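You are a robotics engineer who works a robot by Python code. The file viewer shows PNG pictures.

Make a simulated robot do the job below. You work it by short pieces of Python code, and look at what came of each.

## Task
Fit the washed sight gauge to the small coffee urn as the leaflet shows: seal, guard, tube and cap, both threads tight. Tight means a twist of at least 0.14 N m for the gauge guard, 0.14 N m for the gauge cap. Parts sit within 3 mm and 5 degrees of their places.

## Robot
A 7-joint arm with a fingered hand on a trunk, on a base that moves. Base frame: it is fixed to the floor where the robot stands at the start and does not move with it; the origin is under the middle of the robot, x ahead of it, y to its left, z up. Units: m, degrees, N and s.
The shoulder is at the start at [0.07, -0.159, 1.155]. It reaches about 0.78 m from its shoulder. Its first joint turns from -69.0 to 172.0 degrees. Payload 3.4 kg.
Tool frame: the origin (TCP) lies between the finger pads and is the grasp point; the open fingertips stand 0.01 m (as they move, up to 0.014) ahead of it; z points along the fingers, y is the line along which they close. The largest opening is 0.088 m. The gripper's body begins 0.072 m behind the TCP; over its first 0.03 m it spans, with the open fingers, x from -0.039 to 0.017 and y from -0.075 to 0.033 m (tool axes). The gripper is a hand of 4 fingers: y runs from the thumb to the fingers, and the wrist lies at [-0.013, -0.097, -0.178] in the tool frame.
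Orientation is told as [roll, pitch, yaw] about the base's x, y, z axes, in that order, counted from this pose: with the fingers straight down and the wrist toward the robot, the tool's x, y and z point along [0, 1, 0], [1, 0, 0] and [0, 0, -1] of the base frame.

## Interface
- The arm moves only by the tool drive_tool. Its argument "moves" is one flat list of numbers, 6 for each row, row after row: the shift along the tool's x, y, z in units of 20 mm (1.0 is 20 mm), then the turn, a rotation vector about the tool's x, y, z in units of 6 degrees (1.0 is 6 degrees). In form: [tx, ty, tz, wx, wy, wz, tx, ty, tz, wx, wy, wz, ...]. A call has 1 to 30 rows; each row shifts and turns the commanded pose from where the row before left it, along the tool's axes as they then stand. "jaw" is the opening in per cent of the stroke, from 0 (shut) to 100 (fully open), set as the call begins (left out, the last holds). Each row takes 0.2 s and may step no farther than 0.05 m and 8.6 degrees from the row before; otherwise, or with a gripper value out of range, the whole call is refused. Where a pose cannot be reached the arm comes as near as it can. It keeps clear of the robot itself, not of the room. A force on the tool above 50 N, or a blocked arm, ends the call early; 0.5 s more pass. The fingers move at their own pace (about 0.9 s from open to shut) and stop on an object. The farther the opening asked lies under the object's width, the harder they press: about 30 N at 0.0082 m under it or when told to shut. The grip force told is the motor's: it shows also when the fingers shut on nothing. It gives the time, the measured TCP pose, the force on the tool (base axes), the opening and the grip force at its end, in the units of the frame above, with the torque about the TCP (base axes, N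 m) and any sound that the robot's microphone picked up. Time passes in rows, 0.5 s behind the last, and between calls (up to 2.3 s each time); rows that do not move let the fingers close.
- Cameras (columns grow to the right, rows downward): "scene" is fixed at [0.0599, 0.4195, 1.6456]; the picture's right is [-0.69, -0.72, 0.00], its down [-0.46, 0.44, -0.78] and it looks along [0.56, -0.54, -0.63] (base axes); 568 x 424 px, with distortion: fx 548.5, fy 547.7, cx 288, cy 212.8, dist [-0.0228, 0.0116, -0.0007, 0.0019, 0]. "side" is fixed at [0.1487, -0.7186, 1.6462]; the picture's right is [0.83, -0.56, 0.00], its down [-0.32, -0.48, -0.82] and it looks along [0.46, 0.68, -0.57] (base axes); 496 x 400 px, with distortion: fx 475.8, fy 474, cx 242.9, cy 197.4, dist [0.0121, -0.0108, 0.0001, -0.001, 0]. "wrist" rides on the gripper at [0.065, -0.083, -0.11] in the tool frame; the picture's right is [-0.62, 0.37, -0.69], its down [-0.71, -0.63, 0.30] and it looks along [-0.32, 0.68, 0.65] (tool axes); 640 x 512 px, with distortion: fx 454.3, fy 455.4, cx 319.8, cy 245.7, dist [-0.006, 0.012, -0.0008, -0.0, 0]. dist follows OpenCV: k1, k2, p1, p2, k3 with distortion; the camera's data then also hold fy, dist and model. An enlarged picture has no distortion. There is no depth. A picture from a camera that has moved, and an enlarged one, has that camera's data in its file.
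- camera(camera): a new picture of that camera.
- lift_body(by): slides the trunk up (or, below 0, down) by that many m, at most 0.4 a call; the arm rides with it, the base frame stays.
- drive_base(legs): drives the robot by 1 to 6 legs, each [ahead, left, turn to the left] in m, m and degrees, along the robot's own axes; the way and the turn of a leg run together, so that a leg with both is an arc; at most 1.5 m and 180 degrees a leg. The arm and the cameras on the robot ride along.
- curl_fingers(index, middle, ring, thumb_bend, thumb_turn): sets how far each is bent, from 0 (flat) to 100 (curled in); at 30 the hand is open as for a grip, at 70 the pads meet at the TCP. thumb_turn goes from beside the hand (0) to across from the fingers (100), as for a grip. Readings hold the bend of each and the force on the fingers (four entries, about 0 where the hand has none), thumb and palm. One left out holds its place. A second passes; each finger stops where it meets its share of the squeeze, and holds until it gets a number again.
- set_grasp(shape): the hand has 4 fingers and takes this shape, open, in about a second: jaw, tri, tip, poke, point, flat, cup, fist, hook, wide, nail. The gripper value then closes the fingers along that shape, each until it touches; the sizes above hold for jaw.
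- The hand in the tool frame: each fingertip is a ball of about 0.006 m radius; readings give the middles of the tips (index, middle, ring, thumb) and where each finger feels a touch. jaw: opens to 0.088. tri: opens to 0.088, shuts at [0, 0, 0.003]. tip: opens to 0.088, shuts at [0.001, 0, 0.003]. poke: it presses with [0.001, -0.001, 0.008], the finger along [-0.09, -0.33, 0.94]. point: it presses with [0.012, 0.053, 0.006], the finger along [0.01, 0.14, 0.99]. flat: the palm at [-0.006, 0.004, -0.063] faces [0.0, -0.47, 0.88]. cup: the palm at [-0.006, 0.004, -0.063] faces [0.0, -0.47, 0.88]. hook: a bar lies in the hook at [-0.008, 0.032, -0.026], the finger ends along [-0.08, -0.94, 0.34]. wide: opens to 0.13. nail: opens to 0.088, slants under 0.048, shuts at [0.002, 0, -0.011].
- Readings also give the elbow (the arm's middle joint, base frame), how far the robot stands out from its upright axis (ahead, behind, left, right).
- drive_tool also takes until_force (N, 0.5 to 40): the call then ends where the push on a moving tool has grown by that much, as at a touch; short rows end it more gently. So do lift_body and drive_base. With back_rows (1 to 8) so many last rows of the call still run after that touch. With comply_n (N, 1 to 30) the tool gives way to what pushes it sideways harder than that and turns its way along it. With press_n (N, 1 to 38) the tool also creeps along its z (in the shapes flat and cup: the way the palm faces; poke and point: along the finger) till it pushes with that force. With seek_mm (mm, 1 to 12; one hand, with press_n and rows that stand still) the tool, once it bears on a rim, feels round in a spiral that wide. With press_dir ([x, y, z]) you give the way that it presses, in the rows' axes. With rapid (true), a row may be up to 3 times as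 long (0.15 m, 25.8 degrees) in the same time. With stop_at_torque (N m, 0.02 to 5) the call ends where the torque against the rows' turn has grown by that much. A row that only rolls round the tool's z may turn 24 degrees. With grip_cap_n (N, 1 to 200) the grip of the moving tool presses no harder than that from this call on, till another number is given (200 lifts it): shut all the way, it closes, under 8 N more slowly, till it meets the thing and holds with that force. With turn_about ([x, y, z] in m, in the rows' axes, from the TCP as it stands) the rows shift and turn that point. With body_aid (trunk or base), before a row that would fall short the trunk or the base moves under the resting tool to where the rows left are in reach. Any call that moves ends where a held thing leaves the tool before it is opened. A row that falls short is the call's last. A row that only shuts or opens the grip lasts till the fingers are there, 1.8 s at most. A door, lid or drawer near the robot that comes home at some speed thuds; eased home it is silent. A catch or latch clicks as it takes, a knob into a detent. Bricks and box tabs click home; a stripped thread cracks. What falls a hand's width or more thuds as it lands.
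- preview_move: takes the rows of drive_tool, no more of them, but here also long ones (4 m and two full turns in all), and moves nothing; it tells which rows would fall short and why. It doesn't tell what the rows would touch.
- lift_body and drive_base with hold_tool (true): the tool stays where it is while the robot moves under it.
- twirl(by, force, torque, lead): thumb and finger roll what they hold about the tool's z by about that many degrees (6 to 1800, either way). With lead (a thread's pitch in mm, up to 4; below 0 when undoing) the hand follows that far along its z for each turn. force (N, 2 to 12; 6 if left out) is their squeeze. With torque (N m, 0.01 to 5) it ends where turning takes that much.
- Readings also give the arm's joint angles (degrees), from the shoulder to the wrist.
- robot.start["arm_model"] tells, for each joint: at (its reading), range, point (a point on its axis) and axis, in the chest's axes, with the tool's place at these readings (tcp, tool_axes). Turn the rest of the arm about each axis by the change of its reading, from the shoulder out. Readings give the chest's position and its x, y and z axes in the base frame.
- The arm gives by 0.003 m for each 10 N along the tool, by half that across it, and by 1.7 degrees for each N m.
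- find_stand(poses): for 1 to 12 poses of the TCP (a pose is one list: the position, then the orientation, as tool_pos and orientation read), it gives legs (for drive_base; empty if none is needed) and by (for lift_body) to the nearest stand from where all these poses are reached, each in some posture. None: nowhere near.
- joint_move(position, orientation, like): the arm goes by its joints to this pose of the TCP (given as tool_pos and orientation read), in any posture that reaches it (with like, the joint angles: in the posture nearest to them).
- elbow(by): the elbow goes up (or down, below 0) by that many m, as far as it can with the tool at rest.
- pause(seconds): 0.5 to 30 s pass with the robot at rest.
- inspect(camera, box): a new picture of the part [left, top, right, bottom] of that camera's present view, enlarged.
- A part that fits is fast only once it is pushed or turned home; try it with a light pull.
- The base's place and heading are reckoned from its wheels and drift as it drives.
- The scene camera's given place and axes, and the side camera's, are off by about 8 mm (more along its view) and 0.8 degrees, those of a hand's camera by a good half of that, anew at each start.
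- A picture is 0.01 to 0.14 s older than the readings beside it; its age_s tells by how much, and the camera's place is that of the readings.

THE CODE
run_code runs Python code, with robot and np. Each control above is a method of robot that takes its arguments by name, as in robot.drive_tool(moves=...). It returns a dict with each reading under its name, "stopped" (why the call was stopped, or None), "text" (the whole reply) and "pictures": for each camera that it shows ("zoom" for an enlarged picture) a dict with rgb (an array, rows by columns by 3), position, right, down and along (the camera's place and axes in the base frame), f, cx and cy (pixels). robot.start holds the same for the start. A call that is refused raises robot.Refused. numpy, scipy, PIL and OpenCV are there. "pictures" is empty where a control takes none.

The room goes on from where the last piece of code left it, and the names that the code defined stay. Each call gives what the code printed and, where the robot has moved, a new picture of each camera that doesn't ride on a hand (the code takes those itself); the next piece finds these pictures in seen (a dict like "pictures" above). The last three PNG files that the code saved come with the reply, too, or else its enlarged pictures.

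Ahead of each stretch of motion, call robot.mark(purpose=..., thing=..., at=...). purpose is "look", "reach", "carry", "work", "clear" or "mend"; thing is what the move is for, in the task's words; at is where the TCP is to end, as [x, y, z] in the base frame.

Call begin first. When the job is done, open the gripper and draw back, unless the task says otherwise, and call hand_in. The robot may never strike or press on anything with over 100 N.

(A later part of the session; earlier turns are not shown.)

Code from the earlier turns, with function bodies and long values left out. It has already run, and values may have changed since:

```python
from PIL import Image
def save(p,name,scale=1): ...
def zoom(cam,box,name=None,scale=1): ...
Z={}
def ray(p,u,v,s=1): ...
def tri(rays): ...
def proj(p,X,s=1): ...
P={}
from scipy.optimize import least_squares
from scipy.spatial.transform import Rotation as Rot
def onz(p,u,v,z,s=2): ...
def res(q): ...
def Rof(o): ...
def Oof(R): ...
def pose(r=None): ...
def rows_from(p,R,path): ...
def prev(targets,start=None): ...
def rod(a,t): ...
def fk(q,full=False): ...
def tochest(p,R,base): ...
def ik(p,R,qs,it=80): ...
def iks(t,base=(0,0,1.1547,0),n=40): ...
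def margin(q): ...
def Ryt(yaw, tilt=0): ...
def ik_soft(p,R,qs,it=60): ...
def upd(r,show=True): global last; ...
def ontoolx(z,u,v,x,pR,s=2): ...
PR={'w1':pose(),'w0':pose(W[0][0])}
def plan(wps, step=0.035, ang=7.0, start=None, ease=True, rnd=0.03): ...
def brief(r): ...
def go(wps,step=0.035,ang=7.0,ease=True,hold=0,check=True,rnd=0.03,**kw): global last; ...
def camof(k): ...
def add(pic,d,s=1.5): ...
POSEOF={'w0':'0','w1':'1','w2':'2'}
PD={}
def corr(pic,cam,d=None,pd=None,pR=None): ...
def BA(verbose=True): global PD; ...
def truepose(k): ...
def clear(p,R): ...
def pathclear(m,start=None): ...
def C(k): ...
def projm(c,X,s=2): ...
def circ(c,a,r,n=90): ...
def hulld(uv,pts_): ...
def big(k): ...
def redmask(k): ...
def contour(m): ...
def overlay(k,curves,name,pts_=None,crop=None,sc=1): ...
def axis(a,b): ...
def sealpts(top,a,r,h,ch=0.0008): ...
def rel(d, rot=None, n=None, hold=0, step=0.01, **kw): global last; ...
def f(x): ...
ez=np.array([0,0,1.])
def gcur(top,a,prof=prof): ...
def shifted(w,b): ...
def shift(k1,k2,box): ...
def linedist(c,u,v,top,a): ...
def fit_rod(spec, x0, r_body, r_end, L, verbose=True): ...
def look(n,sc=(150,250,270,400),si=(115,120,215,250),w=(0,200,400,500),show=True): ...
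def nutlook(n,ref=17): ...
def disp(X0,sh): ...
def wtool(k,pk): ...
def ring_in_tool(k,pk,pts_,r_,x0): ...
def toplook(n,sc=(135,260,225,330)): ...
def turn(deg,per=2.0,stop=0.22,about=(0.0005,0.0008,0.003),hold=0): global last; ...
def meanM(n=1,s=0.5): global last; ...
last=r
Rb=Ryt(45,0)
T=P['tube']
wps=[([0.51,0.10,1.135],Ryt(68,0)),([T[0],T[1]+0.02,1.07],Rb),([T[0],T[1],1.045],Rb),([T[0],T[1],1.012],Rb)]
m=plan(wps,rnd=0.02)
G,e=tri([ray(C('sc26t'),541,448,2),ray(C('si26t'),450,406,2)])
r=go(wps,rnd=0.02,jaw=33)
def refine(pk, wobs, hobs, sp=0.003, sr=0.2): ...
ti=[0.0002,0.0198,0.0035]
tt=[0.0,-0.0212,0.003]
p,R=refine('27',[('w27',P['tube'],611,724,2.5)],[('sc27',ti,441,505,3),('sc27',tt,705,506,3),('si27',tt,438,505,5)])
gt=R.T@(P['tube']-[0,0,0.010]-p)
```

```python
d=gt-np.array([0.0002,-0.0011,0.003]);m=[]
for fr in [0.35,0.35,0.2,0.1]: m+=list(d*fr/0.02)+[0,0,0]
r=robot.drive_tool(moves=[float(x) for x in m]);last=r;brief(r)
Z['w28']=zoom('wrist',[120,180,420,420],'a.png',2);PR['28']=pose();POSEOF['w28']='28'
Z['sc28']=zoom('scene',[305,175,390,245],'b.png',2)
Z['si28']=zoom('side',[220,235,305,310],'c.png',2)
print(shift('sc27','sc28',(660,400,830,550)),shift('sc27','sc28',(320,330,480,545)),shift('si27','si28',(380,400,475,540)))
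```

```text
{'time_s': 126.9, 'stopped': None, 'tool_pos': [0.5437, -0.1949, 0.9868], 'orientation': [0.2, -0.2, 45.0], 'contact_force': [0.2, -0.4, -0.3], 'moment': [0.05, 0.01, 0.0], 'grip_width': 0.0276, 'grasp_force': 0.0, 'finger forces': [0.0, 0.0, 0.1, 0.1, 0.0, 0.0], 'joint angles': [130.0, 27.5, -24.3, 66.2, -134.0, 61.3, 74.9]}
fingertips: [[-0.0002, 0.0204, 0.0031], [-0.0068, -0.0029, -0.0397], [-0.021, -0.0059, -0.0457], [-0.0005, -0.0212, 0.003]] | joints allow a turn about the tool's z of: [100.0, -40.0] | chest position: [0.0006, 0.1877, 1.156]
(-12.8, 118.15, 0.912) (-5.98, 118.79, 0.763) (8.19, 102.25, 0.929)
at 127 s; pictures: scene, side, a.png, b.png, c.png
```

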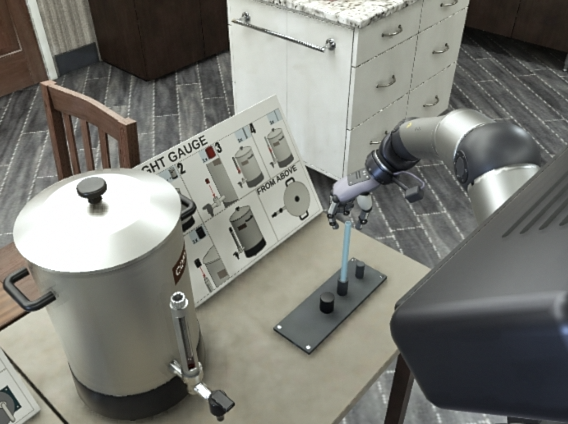

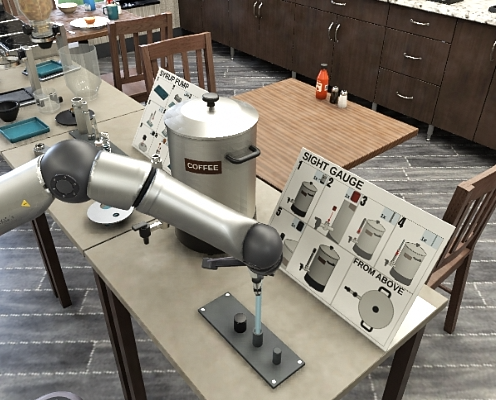

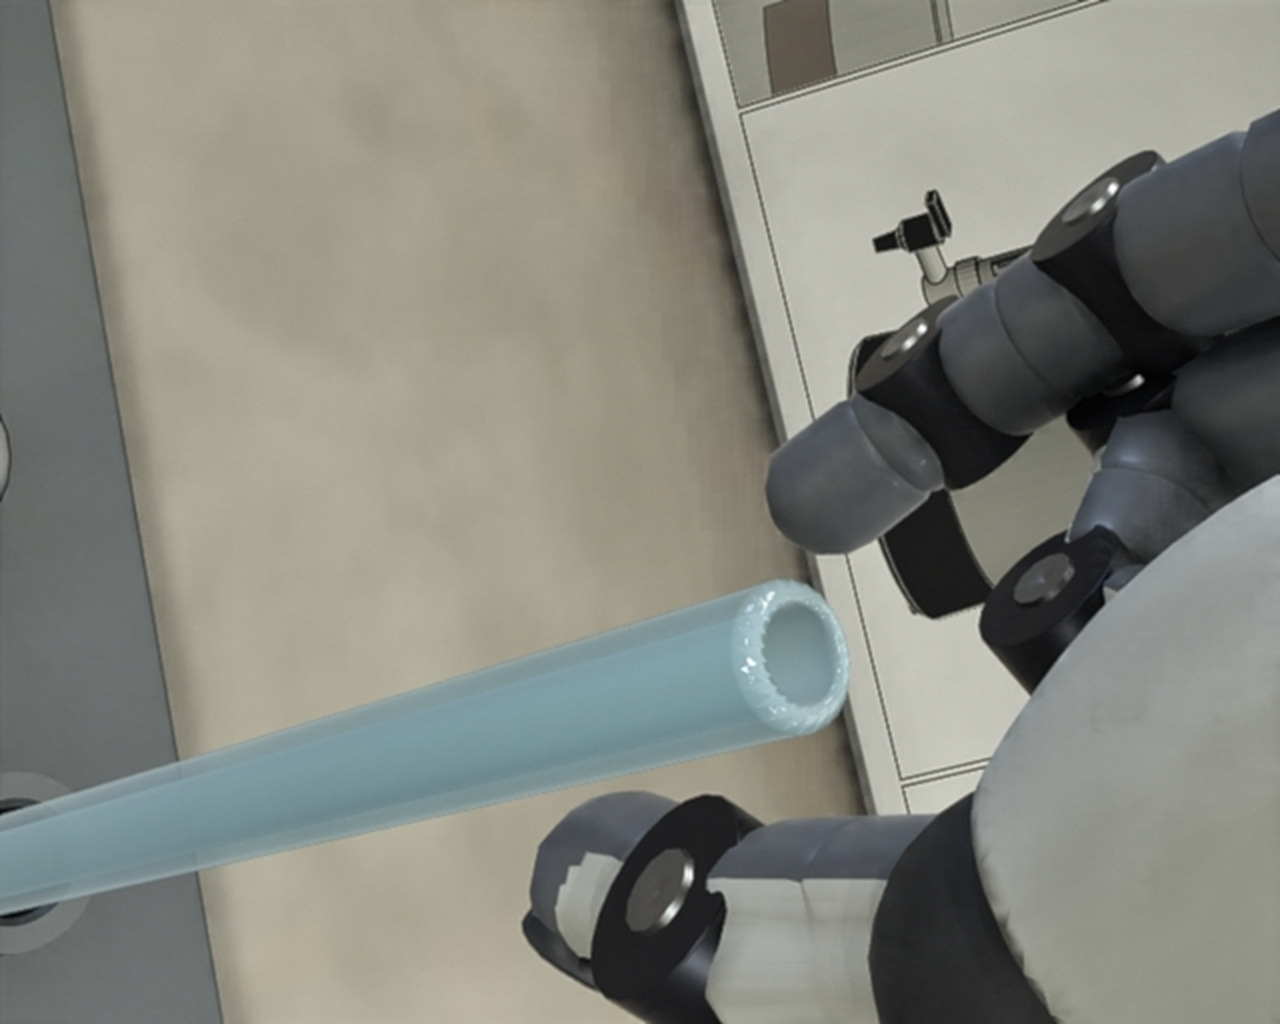

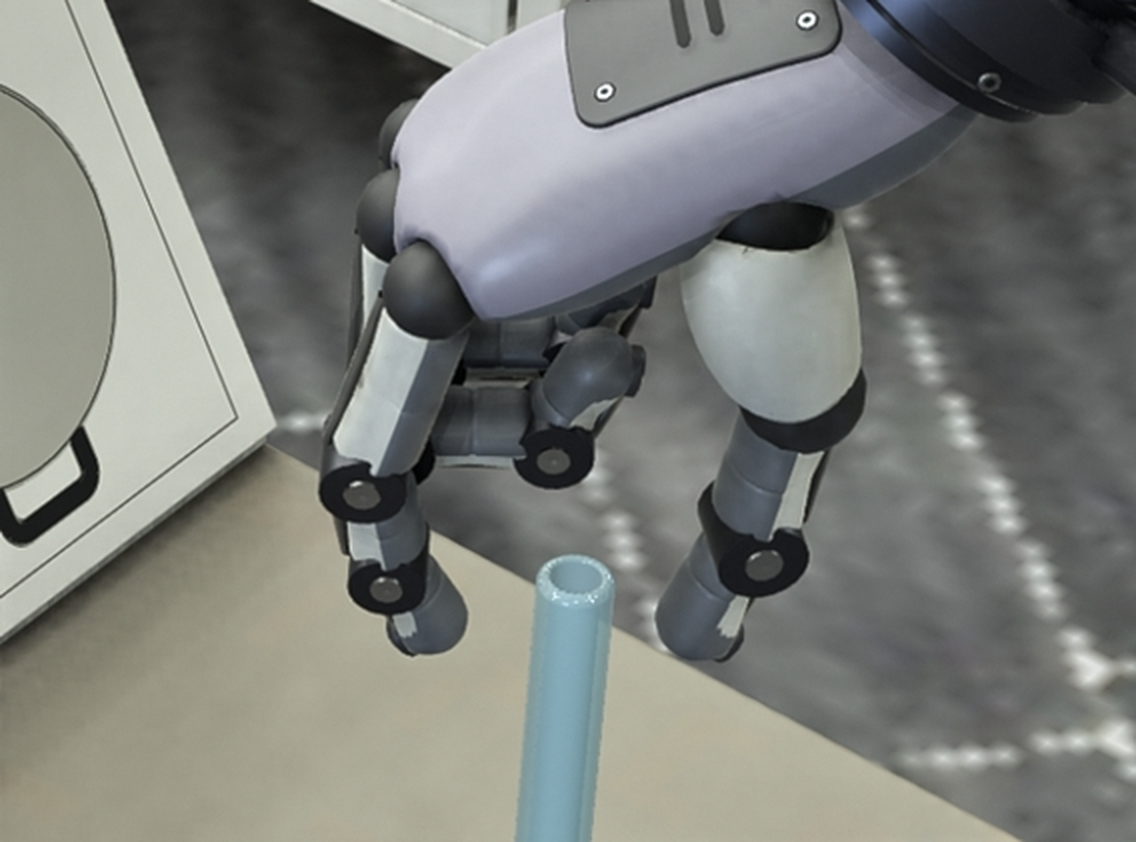

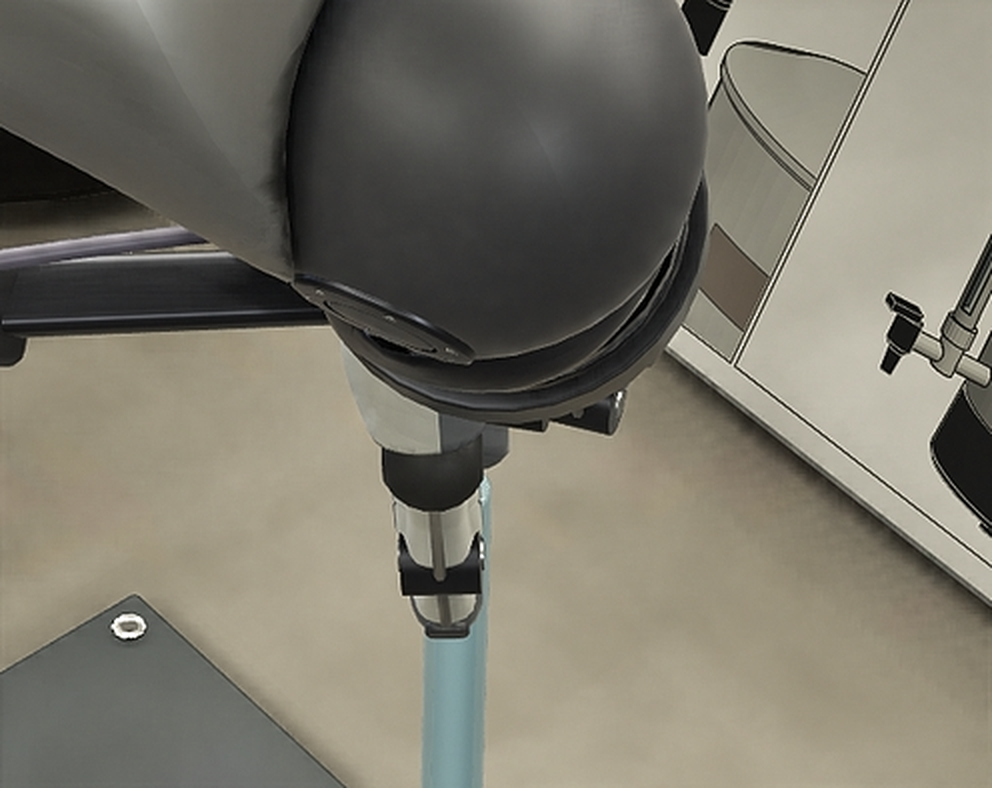

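```python
p,R=refine('28',[('w28',P['tube'],794,656,2.5)],[('sc28',ti,434,622,3),('sc28',tt,692,623,3),('si28',tt,446,606,5)])
gt=R.T@(P['tube']-[0,0,0.010]-p);print(gt)
d=gt-np.array([0.0002,-0.0011,0.003]);print(d)
if np.abs(d).max()<0.002:
    d=np.where(np.abs(d)>0.0004,d,0)
    r=robot.drive_tool(moves=[float(x) for x in list(d/0.02)+[0,0,0]+[0]*24],jaw=0,grip_cap_n=7);last=r;brief(r)
    Z['w29']=zoom('wrist',[0,200,400,500],'a.png',2);PR['29']=pose()
    Z['sc29']=zoom('scene',[290,190,410,305],'b.png',2)
    Z['si29']=zoom('side',[210,260,310,355],'c.png',2)
```

```text
pose offset [-1.2  3.7  0.7] [-0.    0.01  0.02] [ 1.  -0.7 -2.6 -0.9  1.2 -0.6 -0.6 -2.1]
[ 0.0004 -0.0022  0.0044]
[ 0.0002 -0.0011  0.0014]
{'time_s': 128.4, 'stopped': None, 'tool_pos': [0.5419, -0.196, 0.9855], 'orientation': [0.2, -0.2, 45.0], 'contact_force': [0.3, 0.5, 0.0], 'moment': [0.01, -0.03, 0.0], 'grip_width': 0.0091, 'grasp_force': 6.6, 'finger forces': [6.9, 0.0, 0.0, 0.0, 6.9, 0.0], 'joint angles': [130.0, 27.6, -24.3, 66.3, -134.0, 61.2, 74.7]}
mean force: [0.0, 0.17, 0.14] | fingertips: [[0.001, 0.0106, 0.0032], [-0.0073, -0.0031, -0.0421], [-0.0213, -0.0063, -0.0491], [-0.0006, -0.008, 0.0016]] | touch: [[0.0013, 0.0078, 0.0032], -, -, [-0.0004, -0.0036, 0.002]] | joints allow a turn about the tool's z of: [100.0, -40.0] | chest position: [0.0006, 0.1877, 1.156]
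at 128 s; pictures: scene, side, a.png, b.png, c.png
```

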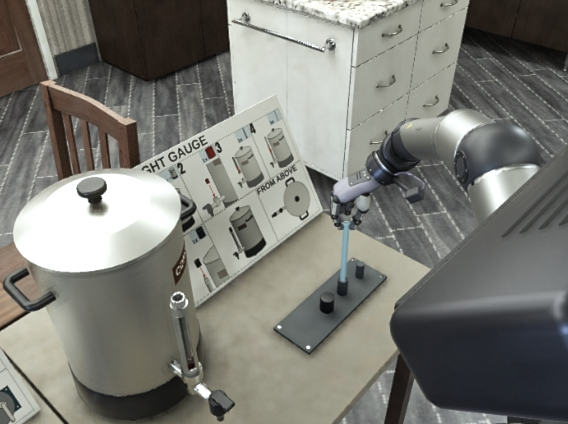

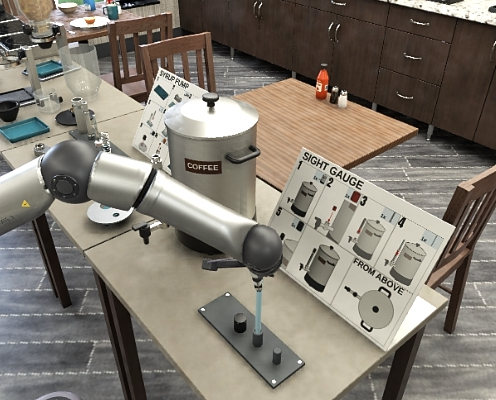

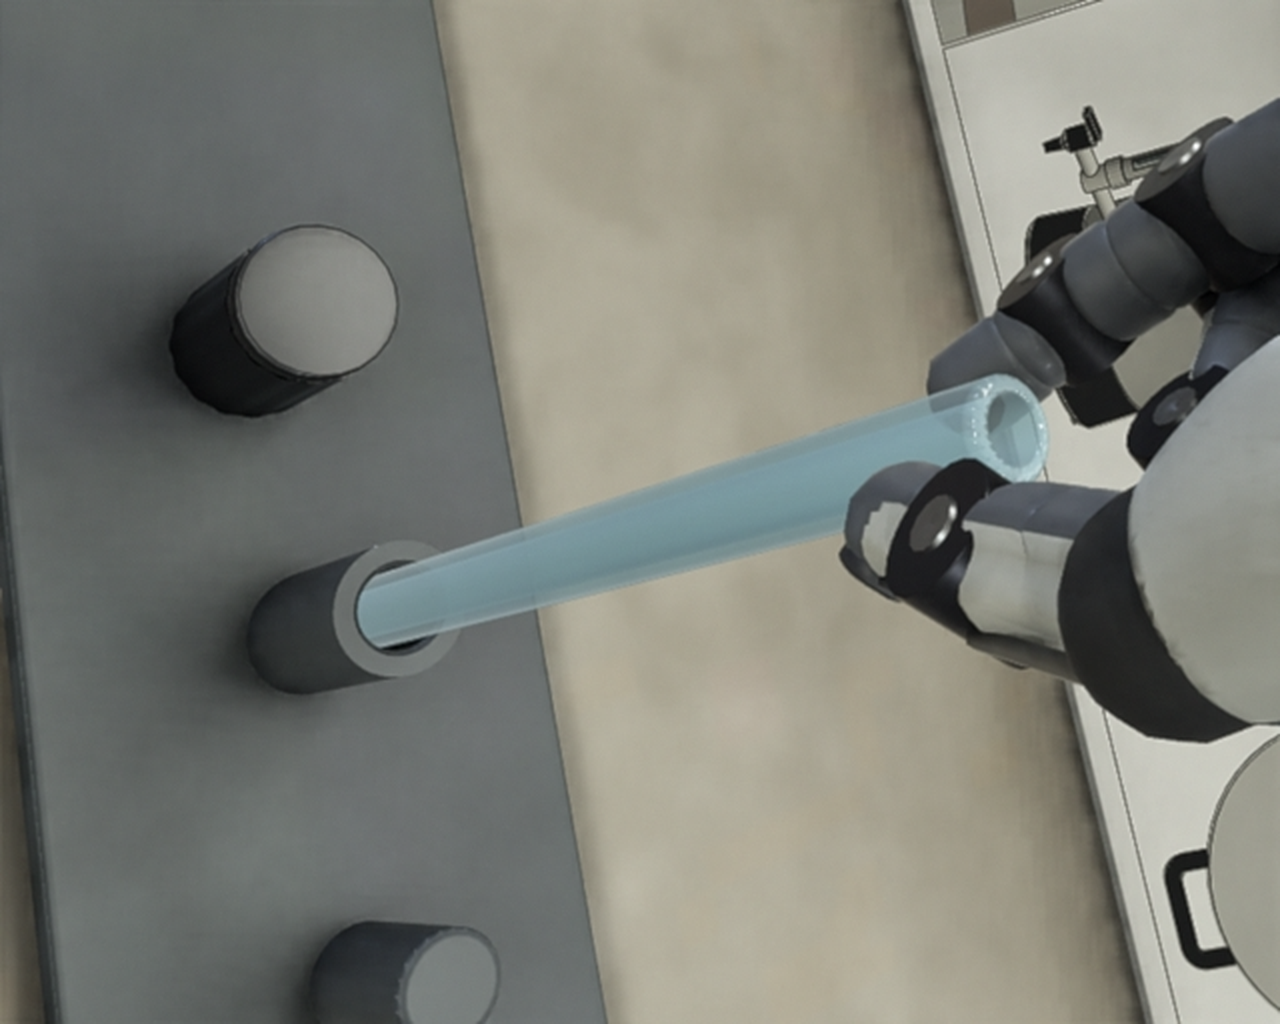

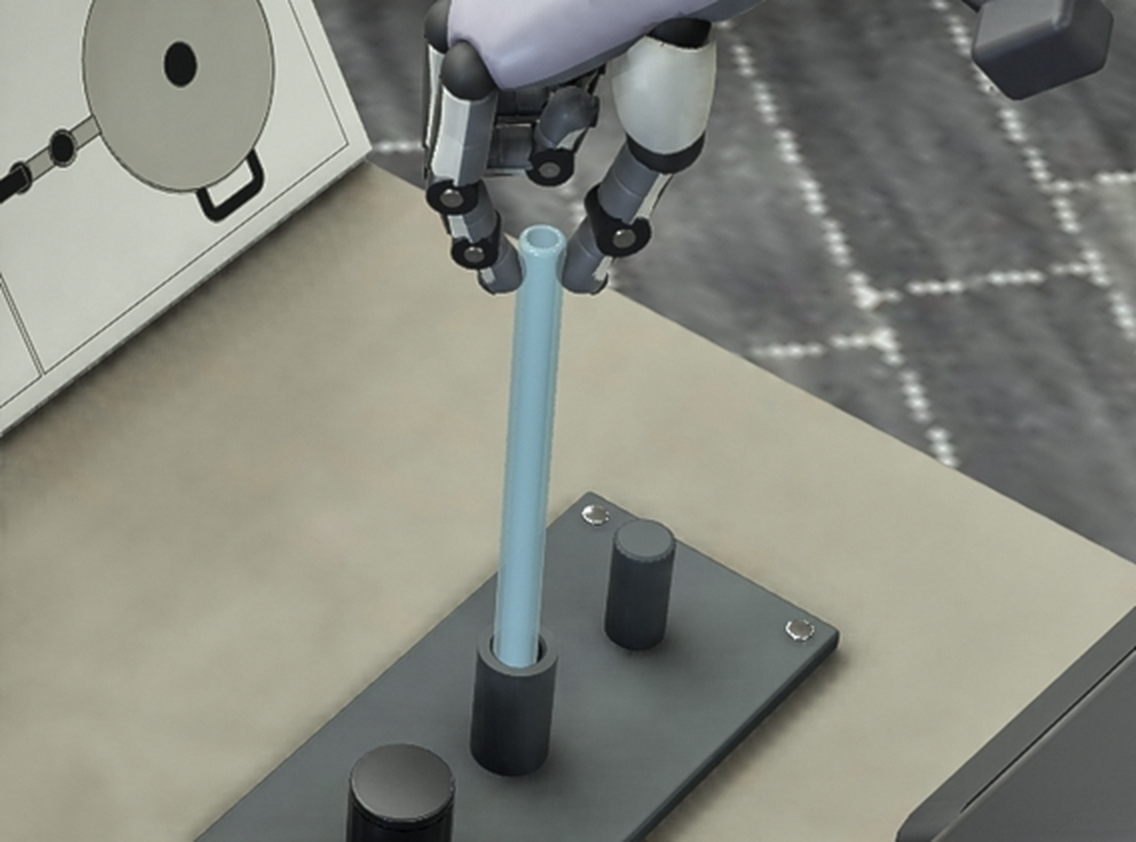

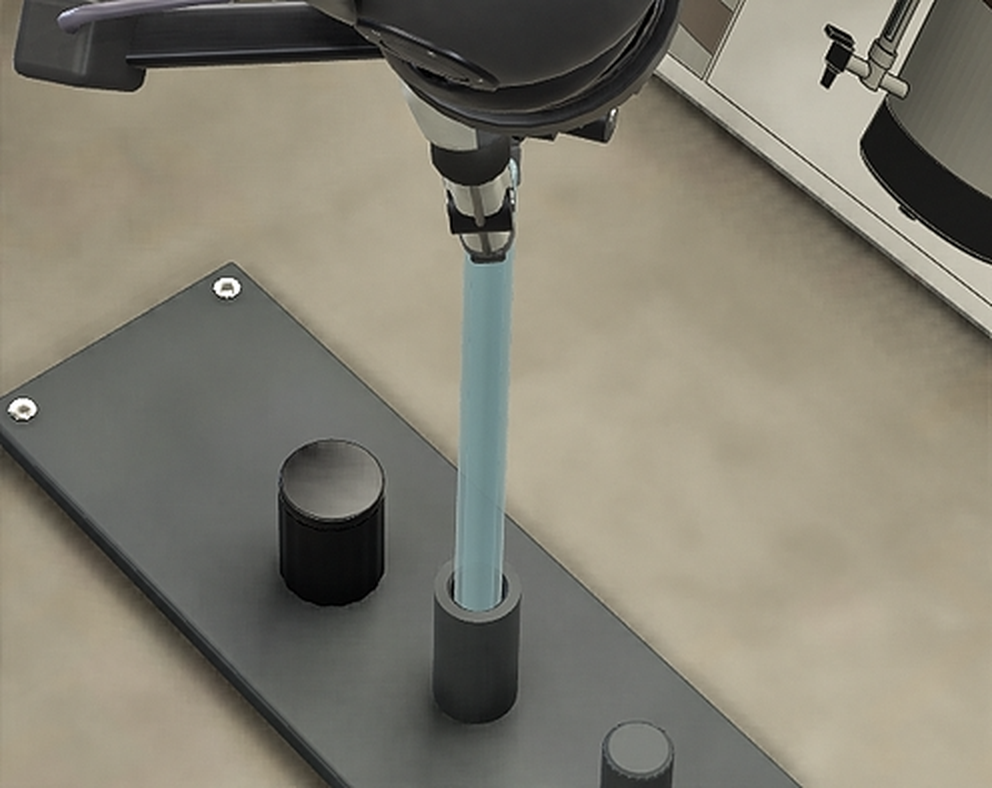

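```python
robot.mark(purpose='carry',thing='gauge tube',at=[0.515,0.180,1.106])
p,R=pose();sh=R@np.array([0,-0.0012,0])
path=[(p+sh*min(1,(i+1)/2)+[0,0,z],R) for i,z in enumerate([0.003,0.009,0.018,0.028,0.039,0.052,0.066])]
r=robot.drive_tool(moves=rows_from(p,R,path));last=r;brief(r)
Z['w30']=zoom('wrist',[0,200,400,500],'a.png',2);PR['30']=pose()
Z['sc30']=zoom('scene',[290,165,410,280],'b.png',2)
Z['si30']=zoom('side',[210,235,310,330],'c.png',2)
print(shift('w29','w30',(955,370,1055,460)))
```

```text
{'time_s': 130.4, 'stopped': None, 'tool_pos': [0.5411, -0.1952, 1.0513], 'orientation': [0.2, -0.1, 45.0], 'contact_force': [-0.9, -0.4, -1.0], 'moment': [-0.03, 0.01, -0.03], 'grip_width': 0.0082, 'grasp_force': 6.9, 'finger forces': [6.3, 0.1, 0.0, 0.0, 6.5, 0.1], 'joint angles': [136.5, 25.0, -27.8, 64.4, -136.5, 67.5, 80.7]}
fingertips: [[0.0009, 0.012, 0.0032], [-0.0071, -0.0018, -0.0503], [-0.0204, -0.0043, -0.0544], [-0.0006, -0.008, 0.0016]] | touch: [[0.0012, 0.0089, 0.0024], -, -, [0.0002, -0.0045, 0.0023]] | joints allow a turn about the tool's z of: [90.0, -30.0] | chest position: [0.0017, 0.1872, 1.1571]
(-1.4, -2.56, 0.894)
at 130 s; pictures: scene, side, a.png, b.png, c.png
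```

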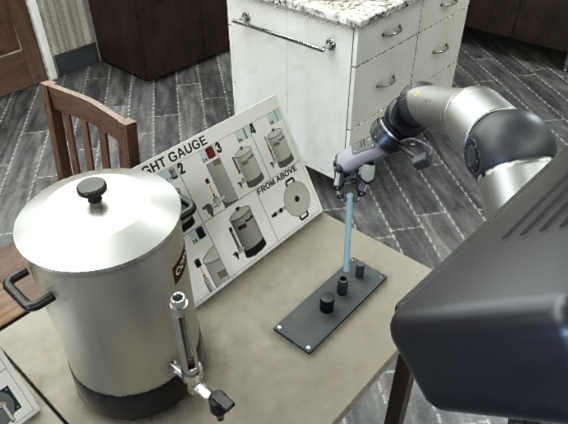

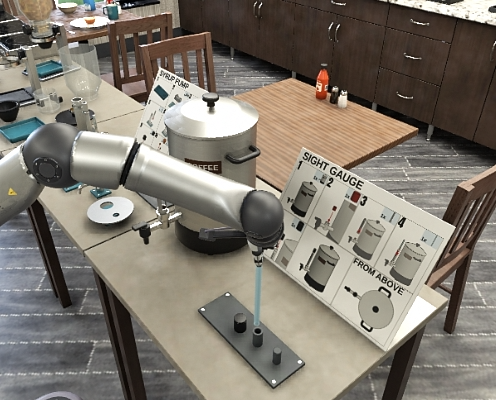

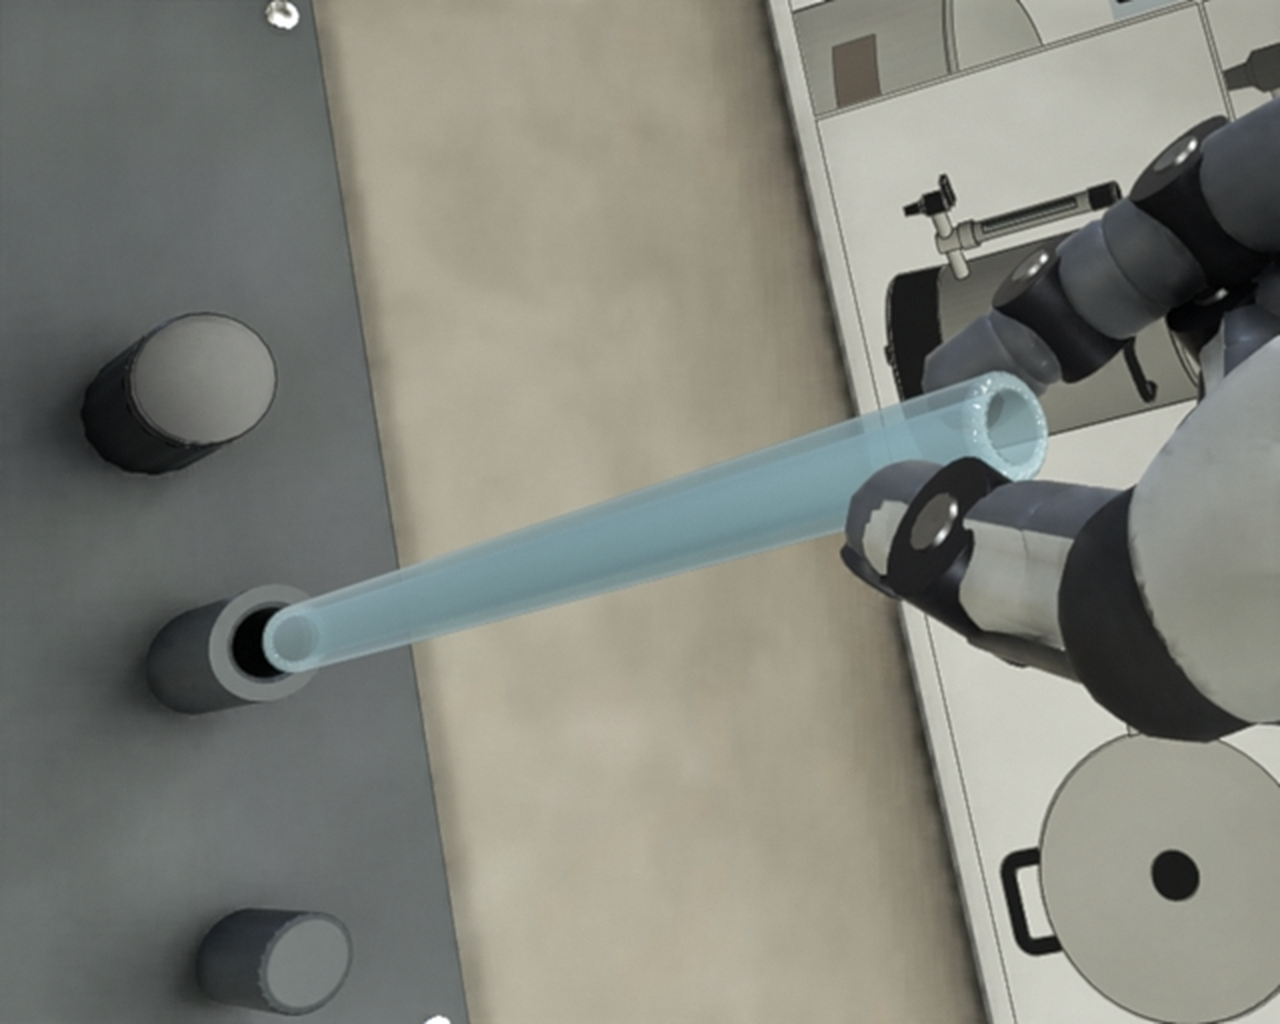

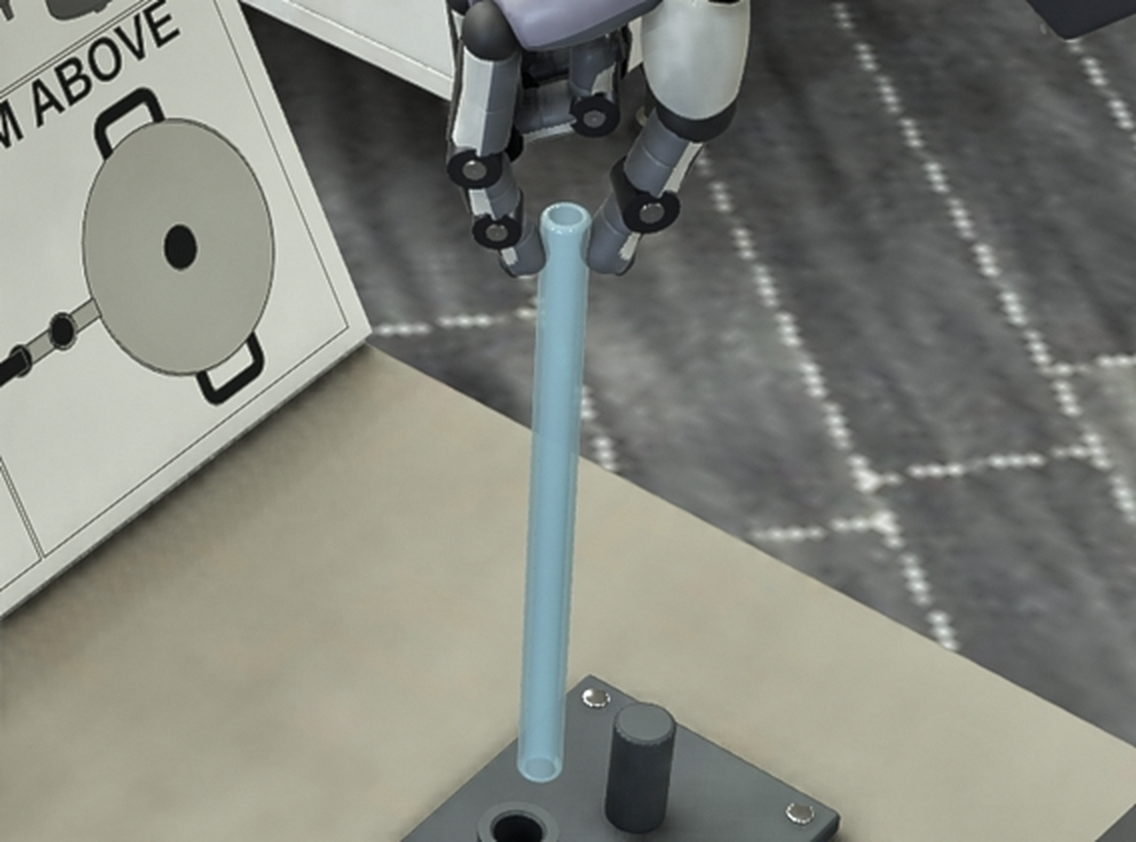

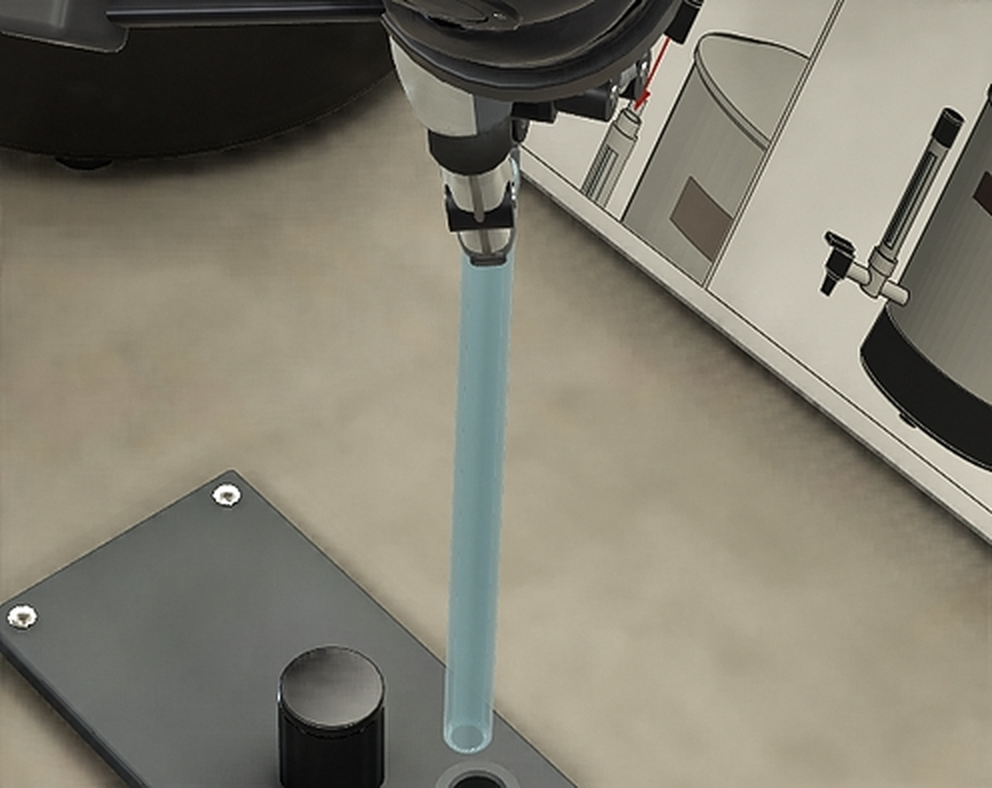

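```python
p,R=pose()
Bt,e=tri([ray(C('sc30'),540,767,2),ray(C('si30'),467,736,2)]);Tt,e2=tri([ray(C('sc30'),566,215,2),ray(C('si30'),491,180,2)])
print(Bt,e,Tt,e2,'len',np.linalg.norm(Tt-Bt))
off=np.array([-0.0007,0.0033,0.0006])
bt=R.T@(Bt-p-off);print('bottom in tool',bt)
Rq=Ryt(85,0);off2=np.array([-0.001,0.0015,0.0005])
tg=G+[0,0,0.012]-Rq@bt-off2;print(tg)
wps=[([0.535,-0.15,1.16],Ryt(55,0)),([0.515,0.06,1.30],Ryt(80,0)),(tg+[0,-0.012,0.014],Rq),(tg,Rq)]
m=plan(wps,step=0.03,rnd=0.03);print(len(m)//6,pathclear(m),robot.preview_move(moves=m)['text'])
mm=rows_from(p,R,[(np.array(w[0]),w[1]) for w in wps]+[(tg-[0,0,0.185],Rq)]);print(robot.preview_move(moves=mm)['text'])
```

```text
[ 0.5362 -0.194   0.8751] [np.float64(9.90715368074167e-05), np.float64(9.907153680739354e-05)] [ 0.5412 -0.192   1.0574] [np.float64(0.0011882191225904039), np.float64(0.0011882191225904538)] len 0.18240715643011307
bottom in tool [ 0.0009 -0.0048  0.1768]
[0.5174 0.1851 1.2871]
19 {'urn': 0.135, 'handle': 0.168, 'tube': 0.056} every row is in reach
fingertips at the last pose, as now bent (base frame): [[0.517, 0.197, 1.284], [0.523, 0.182, 1.337], [0.537, 0.179, 1.342], [0.516, 0.177, 1.285]]
every row is in reach
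fingertips at the last pose, as now bent (base frame): [[0.517, 0.197, 1.099], [0.524, 0.182, 1.152], [0.538, 0.179, 1.157], [0.517, 0.177, 1.1]]
at 130 s; pictures: scene, side
```

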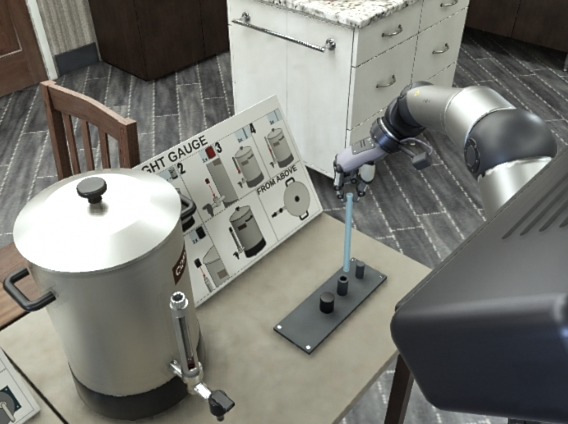

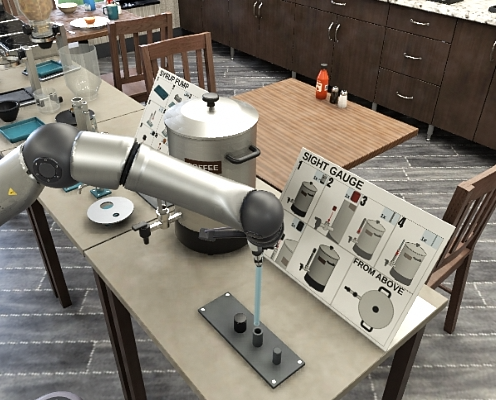

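```python
Rq2=Rq@Rot.from_rotvec([np.radians(-1.8),0,0]).as_matrix()
tg=G+[0,0,0.012]-Rq2@bt-off2;print(tg)
wps=[([0.535,-0.15,1.16],Ryt(55,0)),([0.515,0.06,1.30],Ryt(80,0)),(tg+[0,-0.012,0.014],Rq2),(tg,Rq2)]
r=go(wps,step=0.028,rnd=0.03,hold=1)
def tubelook(n,sc=(100,160,250,320),si=(100,60,220,180)):
    PR[str(n)]=pose()
    Z['w%d'%n]=zoom('wrist',[0,200,400,500]);Z['sc%d'%n]=zoom('scene',list(sc));Z['si%d'%n]=zoom('side',list(si))
    Z['sc%dt'%n]=zoom('scene',[135,260,225,330]);Z['si%dt'%n]=zoom('side',[115,120,205,190])
    Image.fromarray(np.hstack([big('sc%d'%n)[:,250:900],big('sc%dt'%n)[:,250:900]])).save('b.png')
    Image.fromarray(np.hstack([big('si%d'%n)[:,200:750],big('si%dt'%n)[:,200:750]])).save('c.png')
    save(Z['w%d'%n],'a.png',2)
if r: tubelook(31)
```

```text
[0.5169 0.1795 1.2872]
{'time_s': 134.8, 'stopped': None, 'tool_pos': [0.5171, 0.1792, 1.2874], 'orientation': [-0.1, -1.5, 84.9], 'contact_force': [0.4, -0.2, -0.7], 'moment': [0.01, 0.01, 0.01], 'grip_width': 0.0077, 'grasp_force': 6.7, 'finger forces': [6.5, 0.1, 0.0, 0.1, 6.5, 0.0], 'joint angles': [148.7, -8.7, -6.6, 47.8, -130.4, 95.1, 101.6]}
fingertips: [[0.0009, 0.012, 0.0032], [-0.0071, -0.0018, -0.0503], [-0.0204, -0.0043, -0.0544], [0.0007, -0.0078, 0.0022]] | touch: [[0.001, 0.0081, 0.0031], -, -, [0.0013, -0.0037, 0.0028]] | joints allow a turn about the tool's z of: [30.0, -20.0] | chest position: [0.0017, 0.1884, 1.1547]
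at 135 s; pictures: scene, side, b.png, c.png, a.png
```

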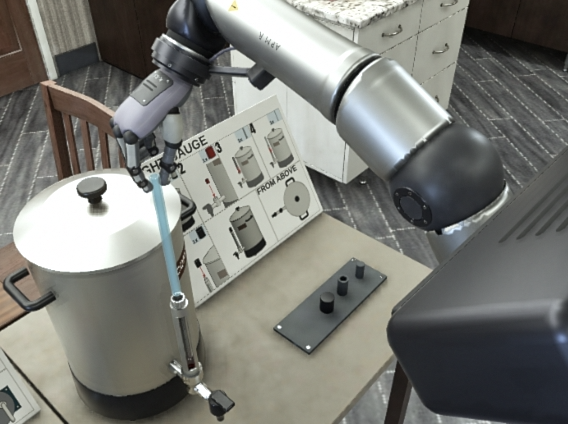

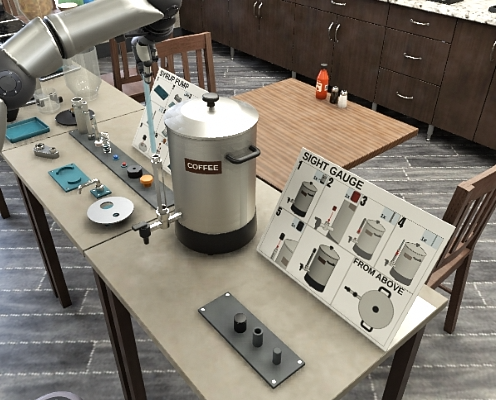

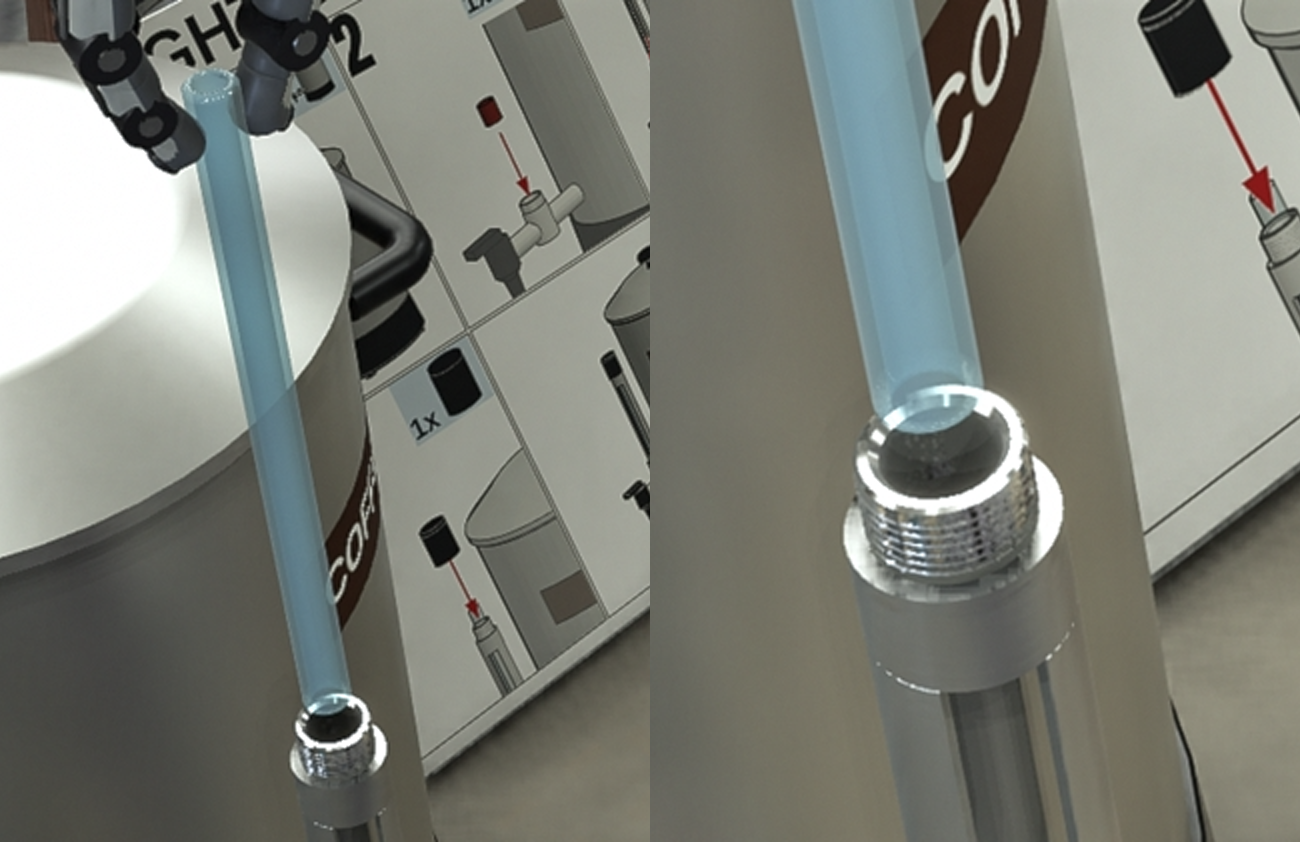

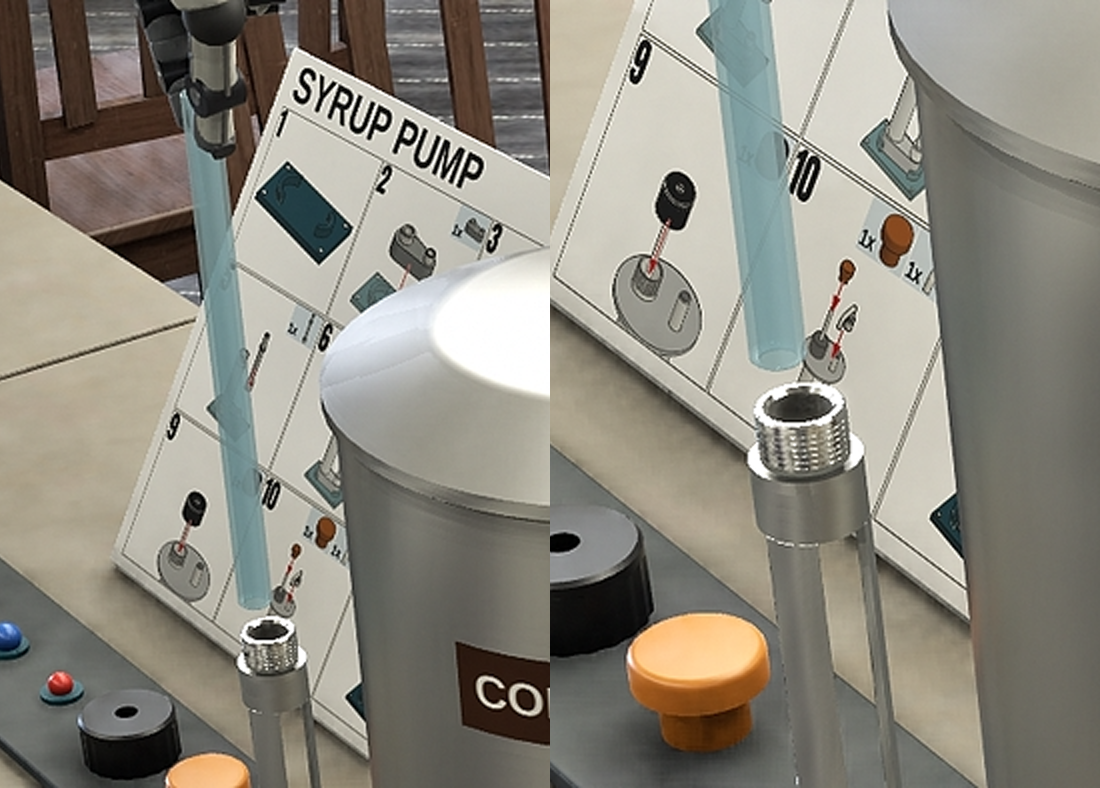

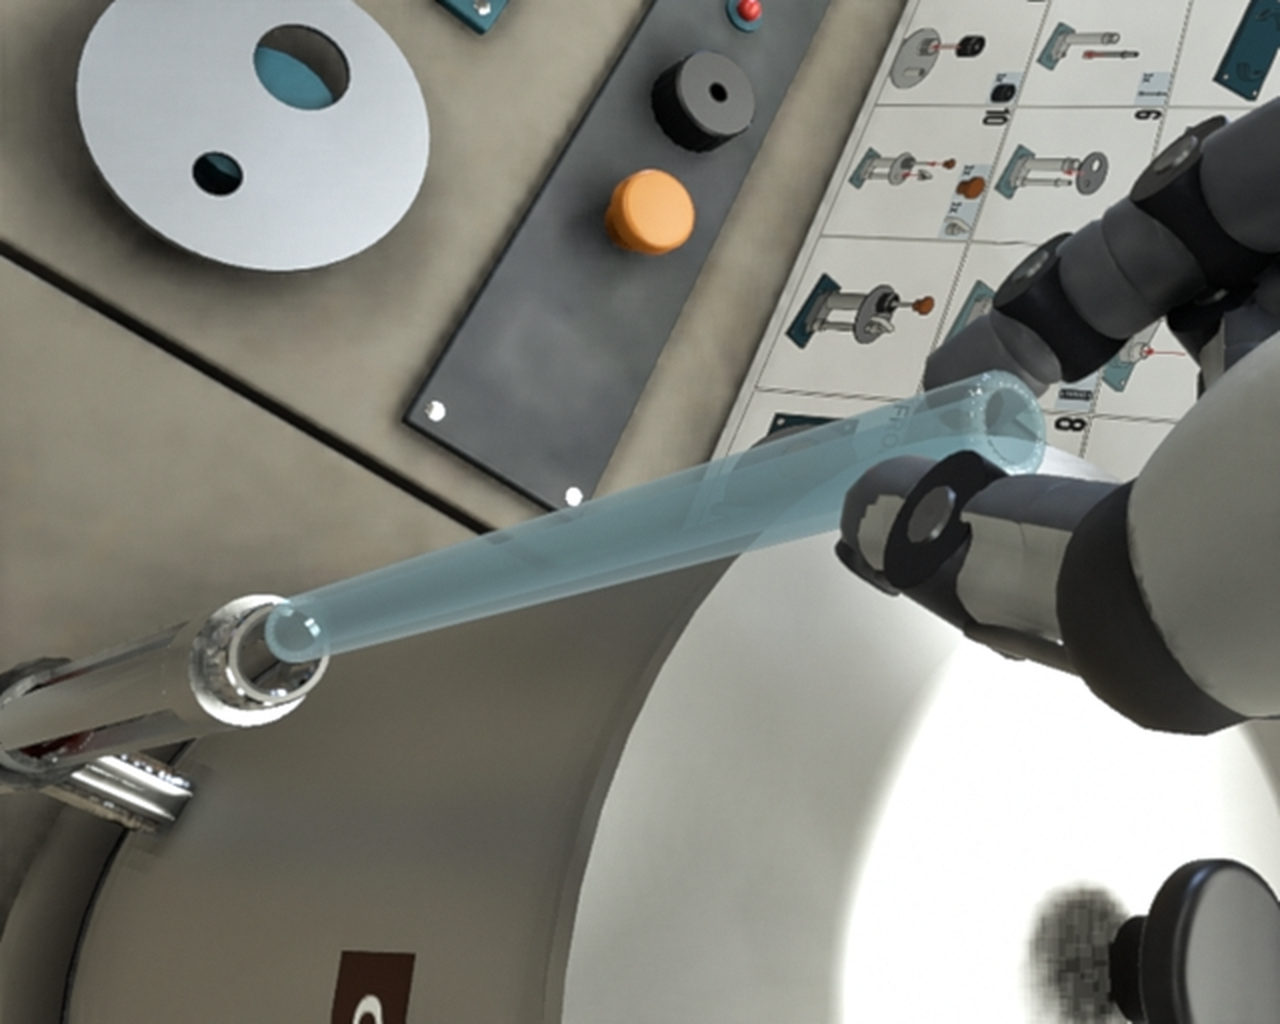

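```python
TL=0.184
def fit_tube(spec,x0):
    CC={k:C(k) for k in spec}
    def f(x):
        b=x[:3];a=axis(x[3],x[4]);out=[]
        for k,s in spec.items():
            c=CC[k];mm=lambda X:proj(c,X)[1]/c['f']/2*1000
            if 'bot' in s: out+=list((proj(c,b,2)[0]-s['bot'])*mm(b))
            if 'top' in s: out+=list((proj(c,b+a*TL,2)[0]-s['top'])*mm(b+a*TL)*[1,0.3])
            for u,v in s.get('mid',[]):
                o,d=ray(c,u,v,2);n=np.cross(d,a);n/=np.linalg.norm(n);out.append((b-o)@n*1000)
        return np.array(out)
    s=least_squares(f,np.r_[x0,0,0],x_scale=[0.001]*3+[0.01]*2);b=s.x[:3];a=axis(*s.x[3:])
    print('bottom-G',((b-G)*1000).round(1),'top-G',((b+a*TL-G)*1000).round(1),'tilt',np.degrees(s.x[3:]).round(2),s.fun.round(1));return b,a
b,a=fit_tube({'sc31t':dict(bot=(527,391),mid=[(455,3)]),'si31t':dict(bot=(426,356),mid=[(393,3)]),'sc31':dict(top=(460,87)),'si31':dict(mid=[(410,175)])},G)
POSEOF['w31']='31';c=C('w31');print(proj(c,b,2)[0]-proj(c,G,2)[0],'seen',np.array([295,630])-[278,653])
```

```text
bottom-G [-2.8  1.7 12.3] top-G [ -0.3   0.6 196.2] tilt [ 0.77 -0.32] [ 0.3  0.4 -0.1  0.5 -0.3 -0.4 -0.  -0.3  0.1]
[ 18.6987 -24.1005] seen [ 17 -23]
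at 135 s; pictures: none, as the robot has not moved
```

```python
rv=np.degrees(np.cross(a,ez))
r=rel([0.0004,-0.0006,-0.009],rot=rv,n=3,hold=1)
tubelook(32)
print(shift('sc31','sc32',(425,60,500,140)))
```

```text
{'time_s': 135.8, 'stopped': None, 'tool_pos': [0.5165, 0.1792, 1.2776], 'orientation': [-0.9, -1.6, 85.0], 'contact_force': [-0.2, -0.1, -0.2], 'moment': [-0.02, -0.01, -0.05], 'grip_width': 0.0077, 'grasp_force': 6.8, 'finger forces': [6.5, 0.0, 0.0, 0.1, 6.5, 0.0], 'joint angles': [150.3, -9.1, -6.6, 52.0, -130.4, 92.7, 99.0]}
fingertips: [[0.0009, 0.012, 0.0032], [-0.0071, -0.0018, -0.0503], [-0.0204, -0.0043, -0.0544], [0.0007, -0.0078, 0.0022]] | touch: [[0.0003, 0.0082, 0.0026], -, -, [0.0014, -0.0041, 0.003]] | joints allow a turn about the tool's z of: [30.0, -20.0] | chest position: [0.0018, 0.1885, 1.1547]
(8.14, 33.91, 0.874)
at 136 s; pictures: scene, side, b.png, c.png, a.png
```

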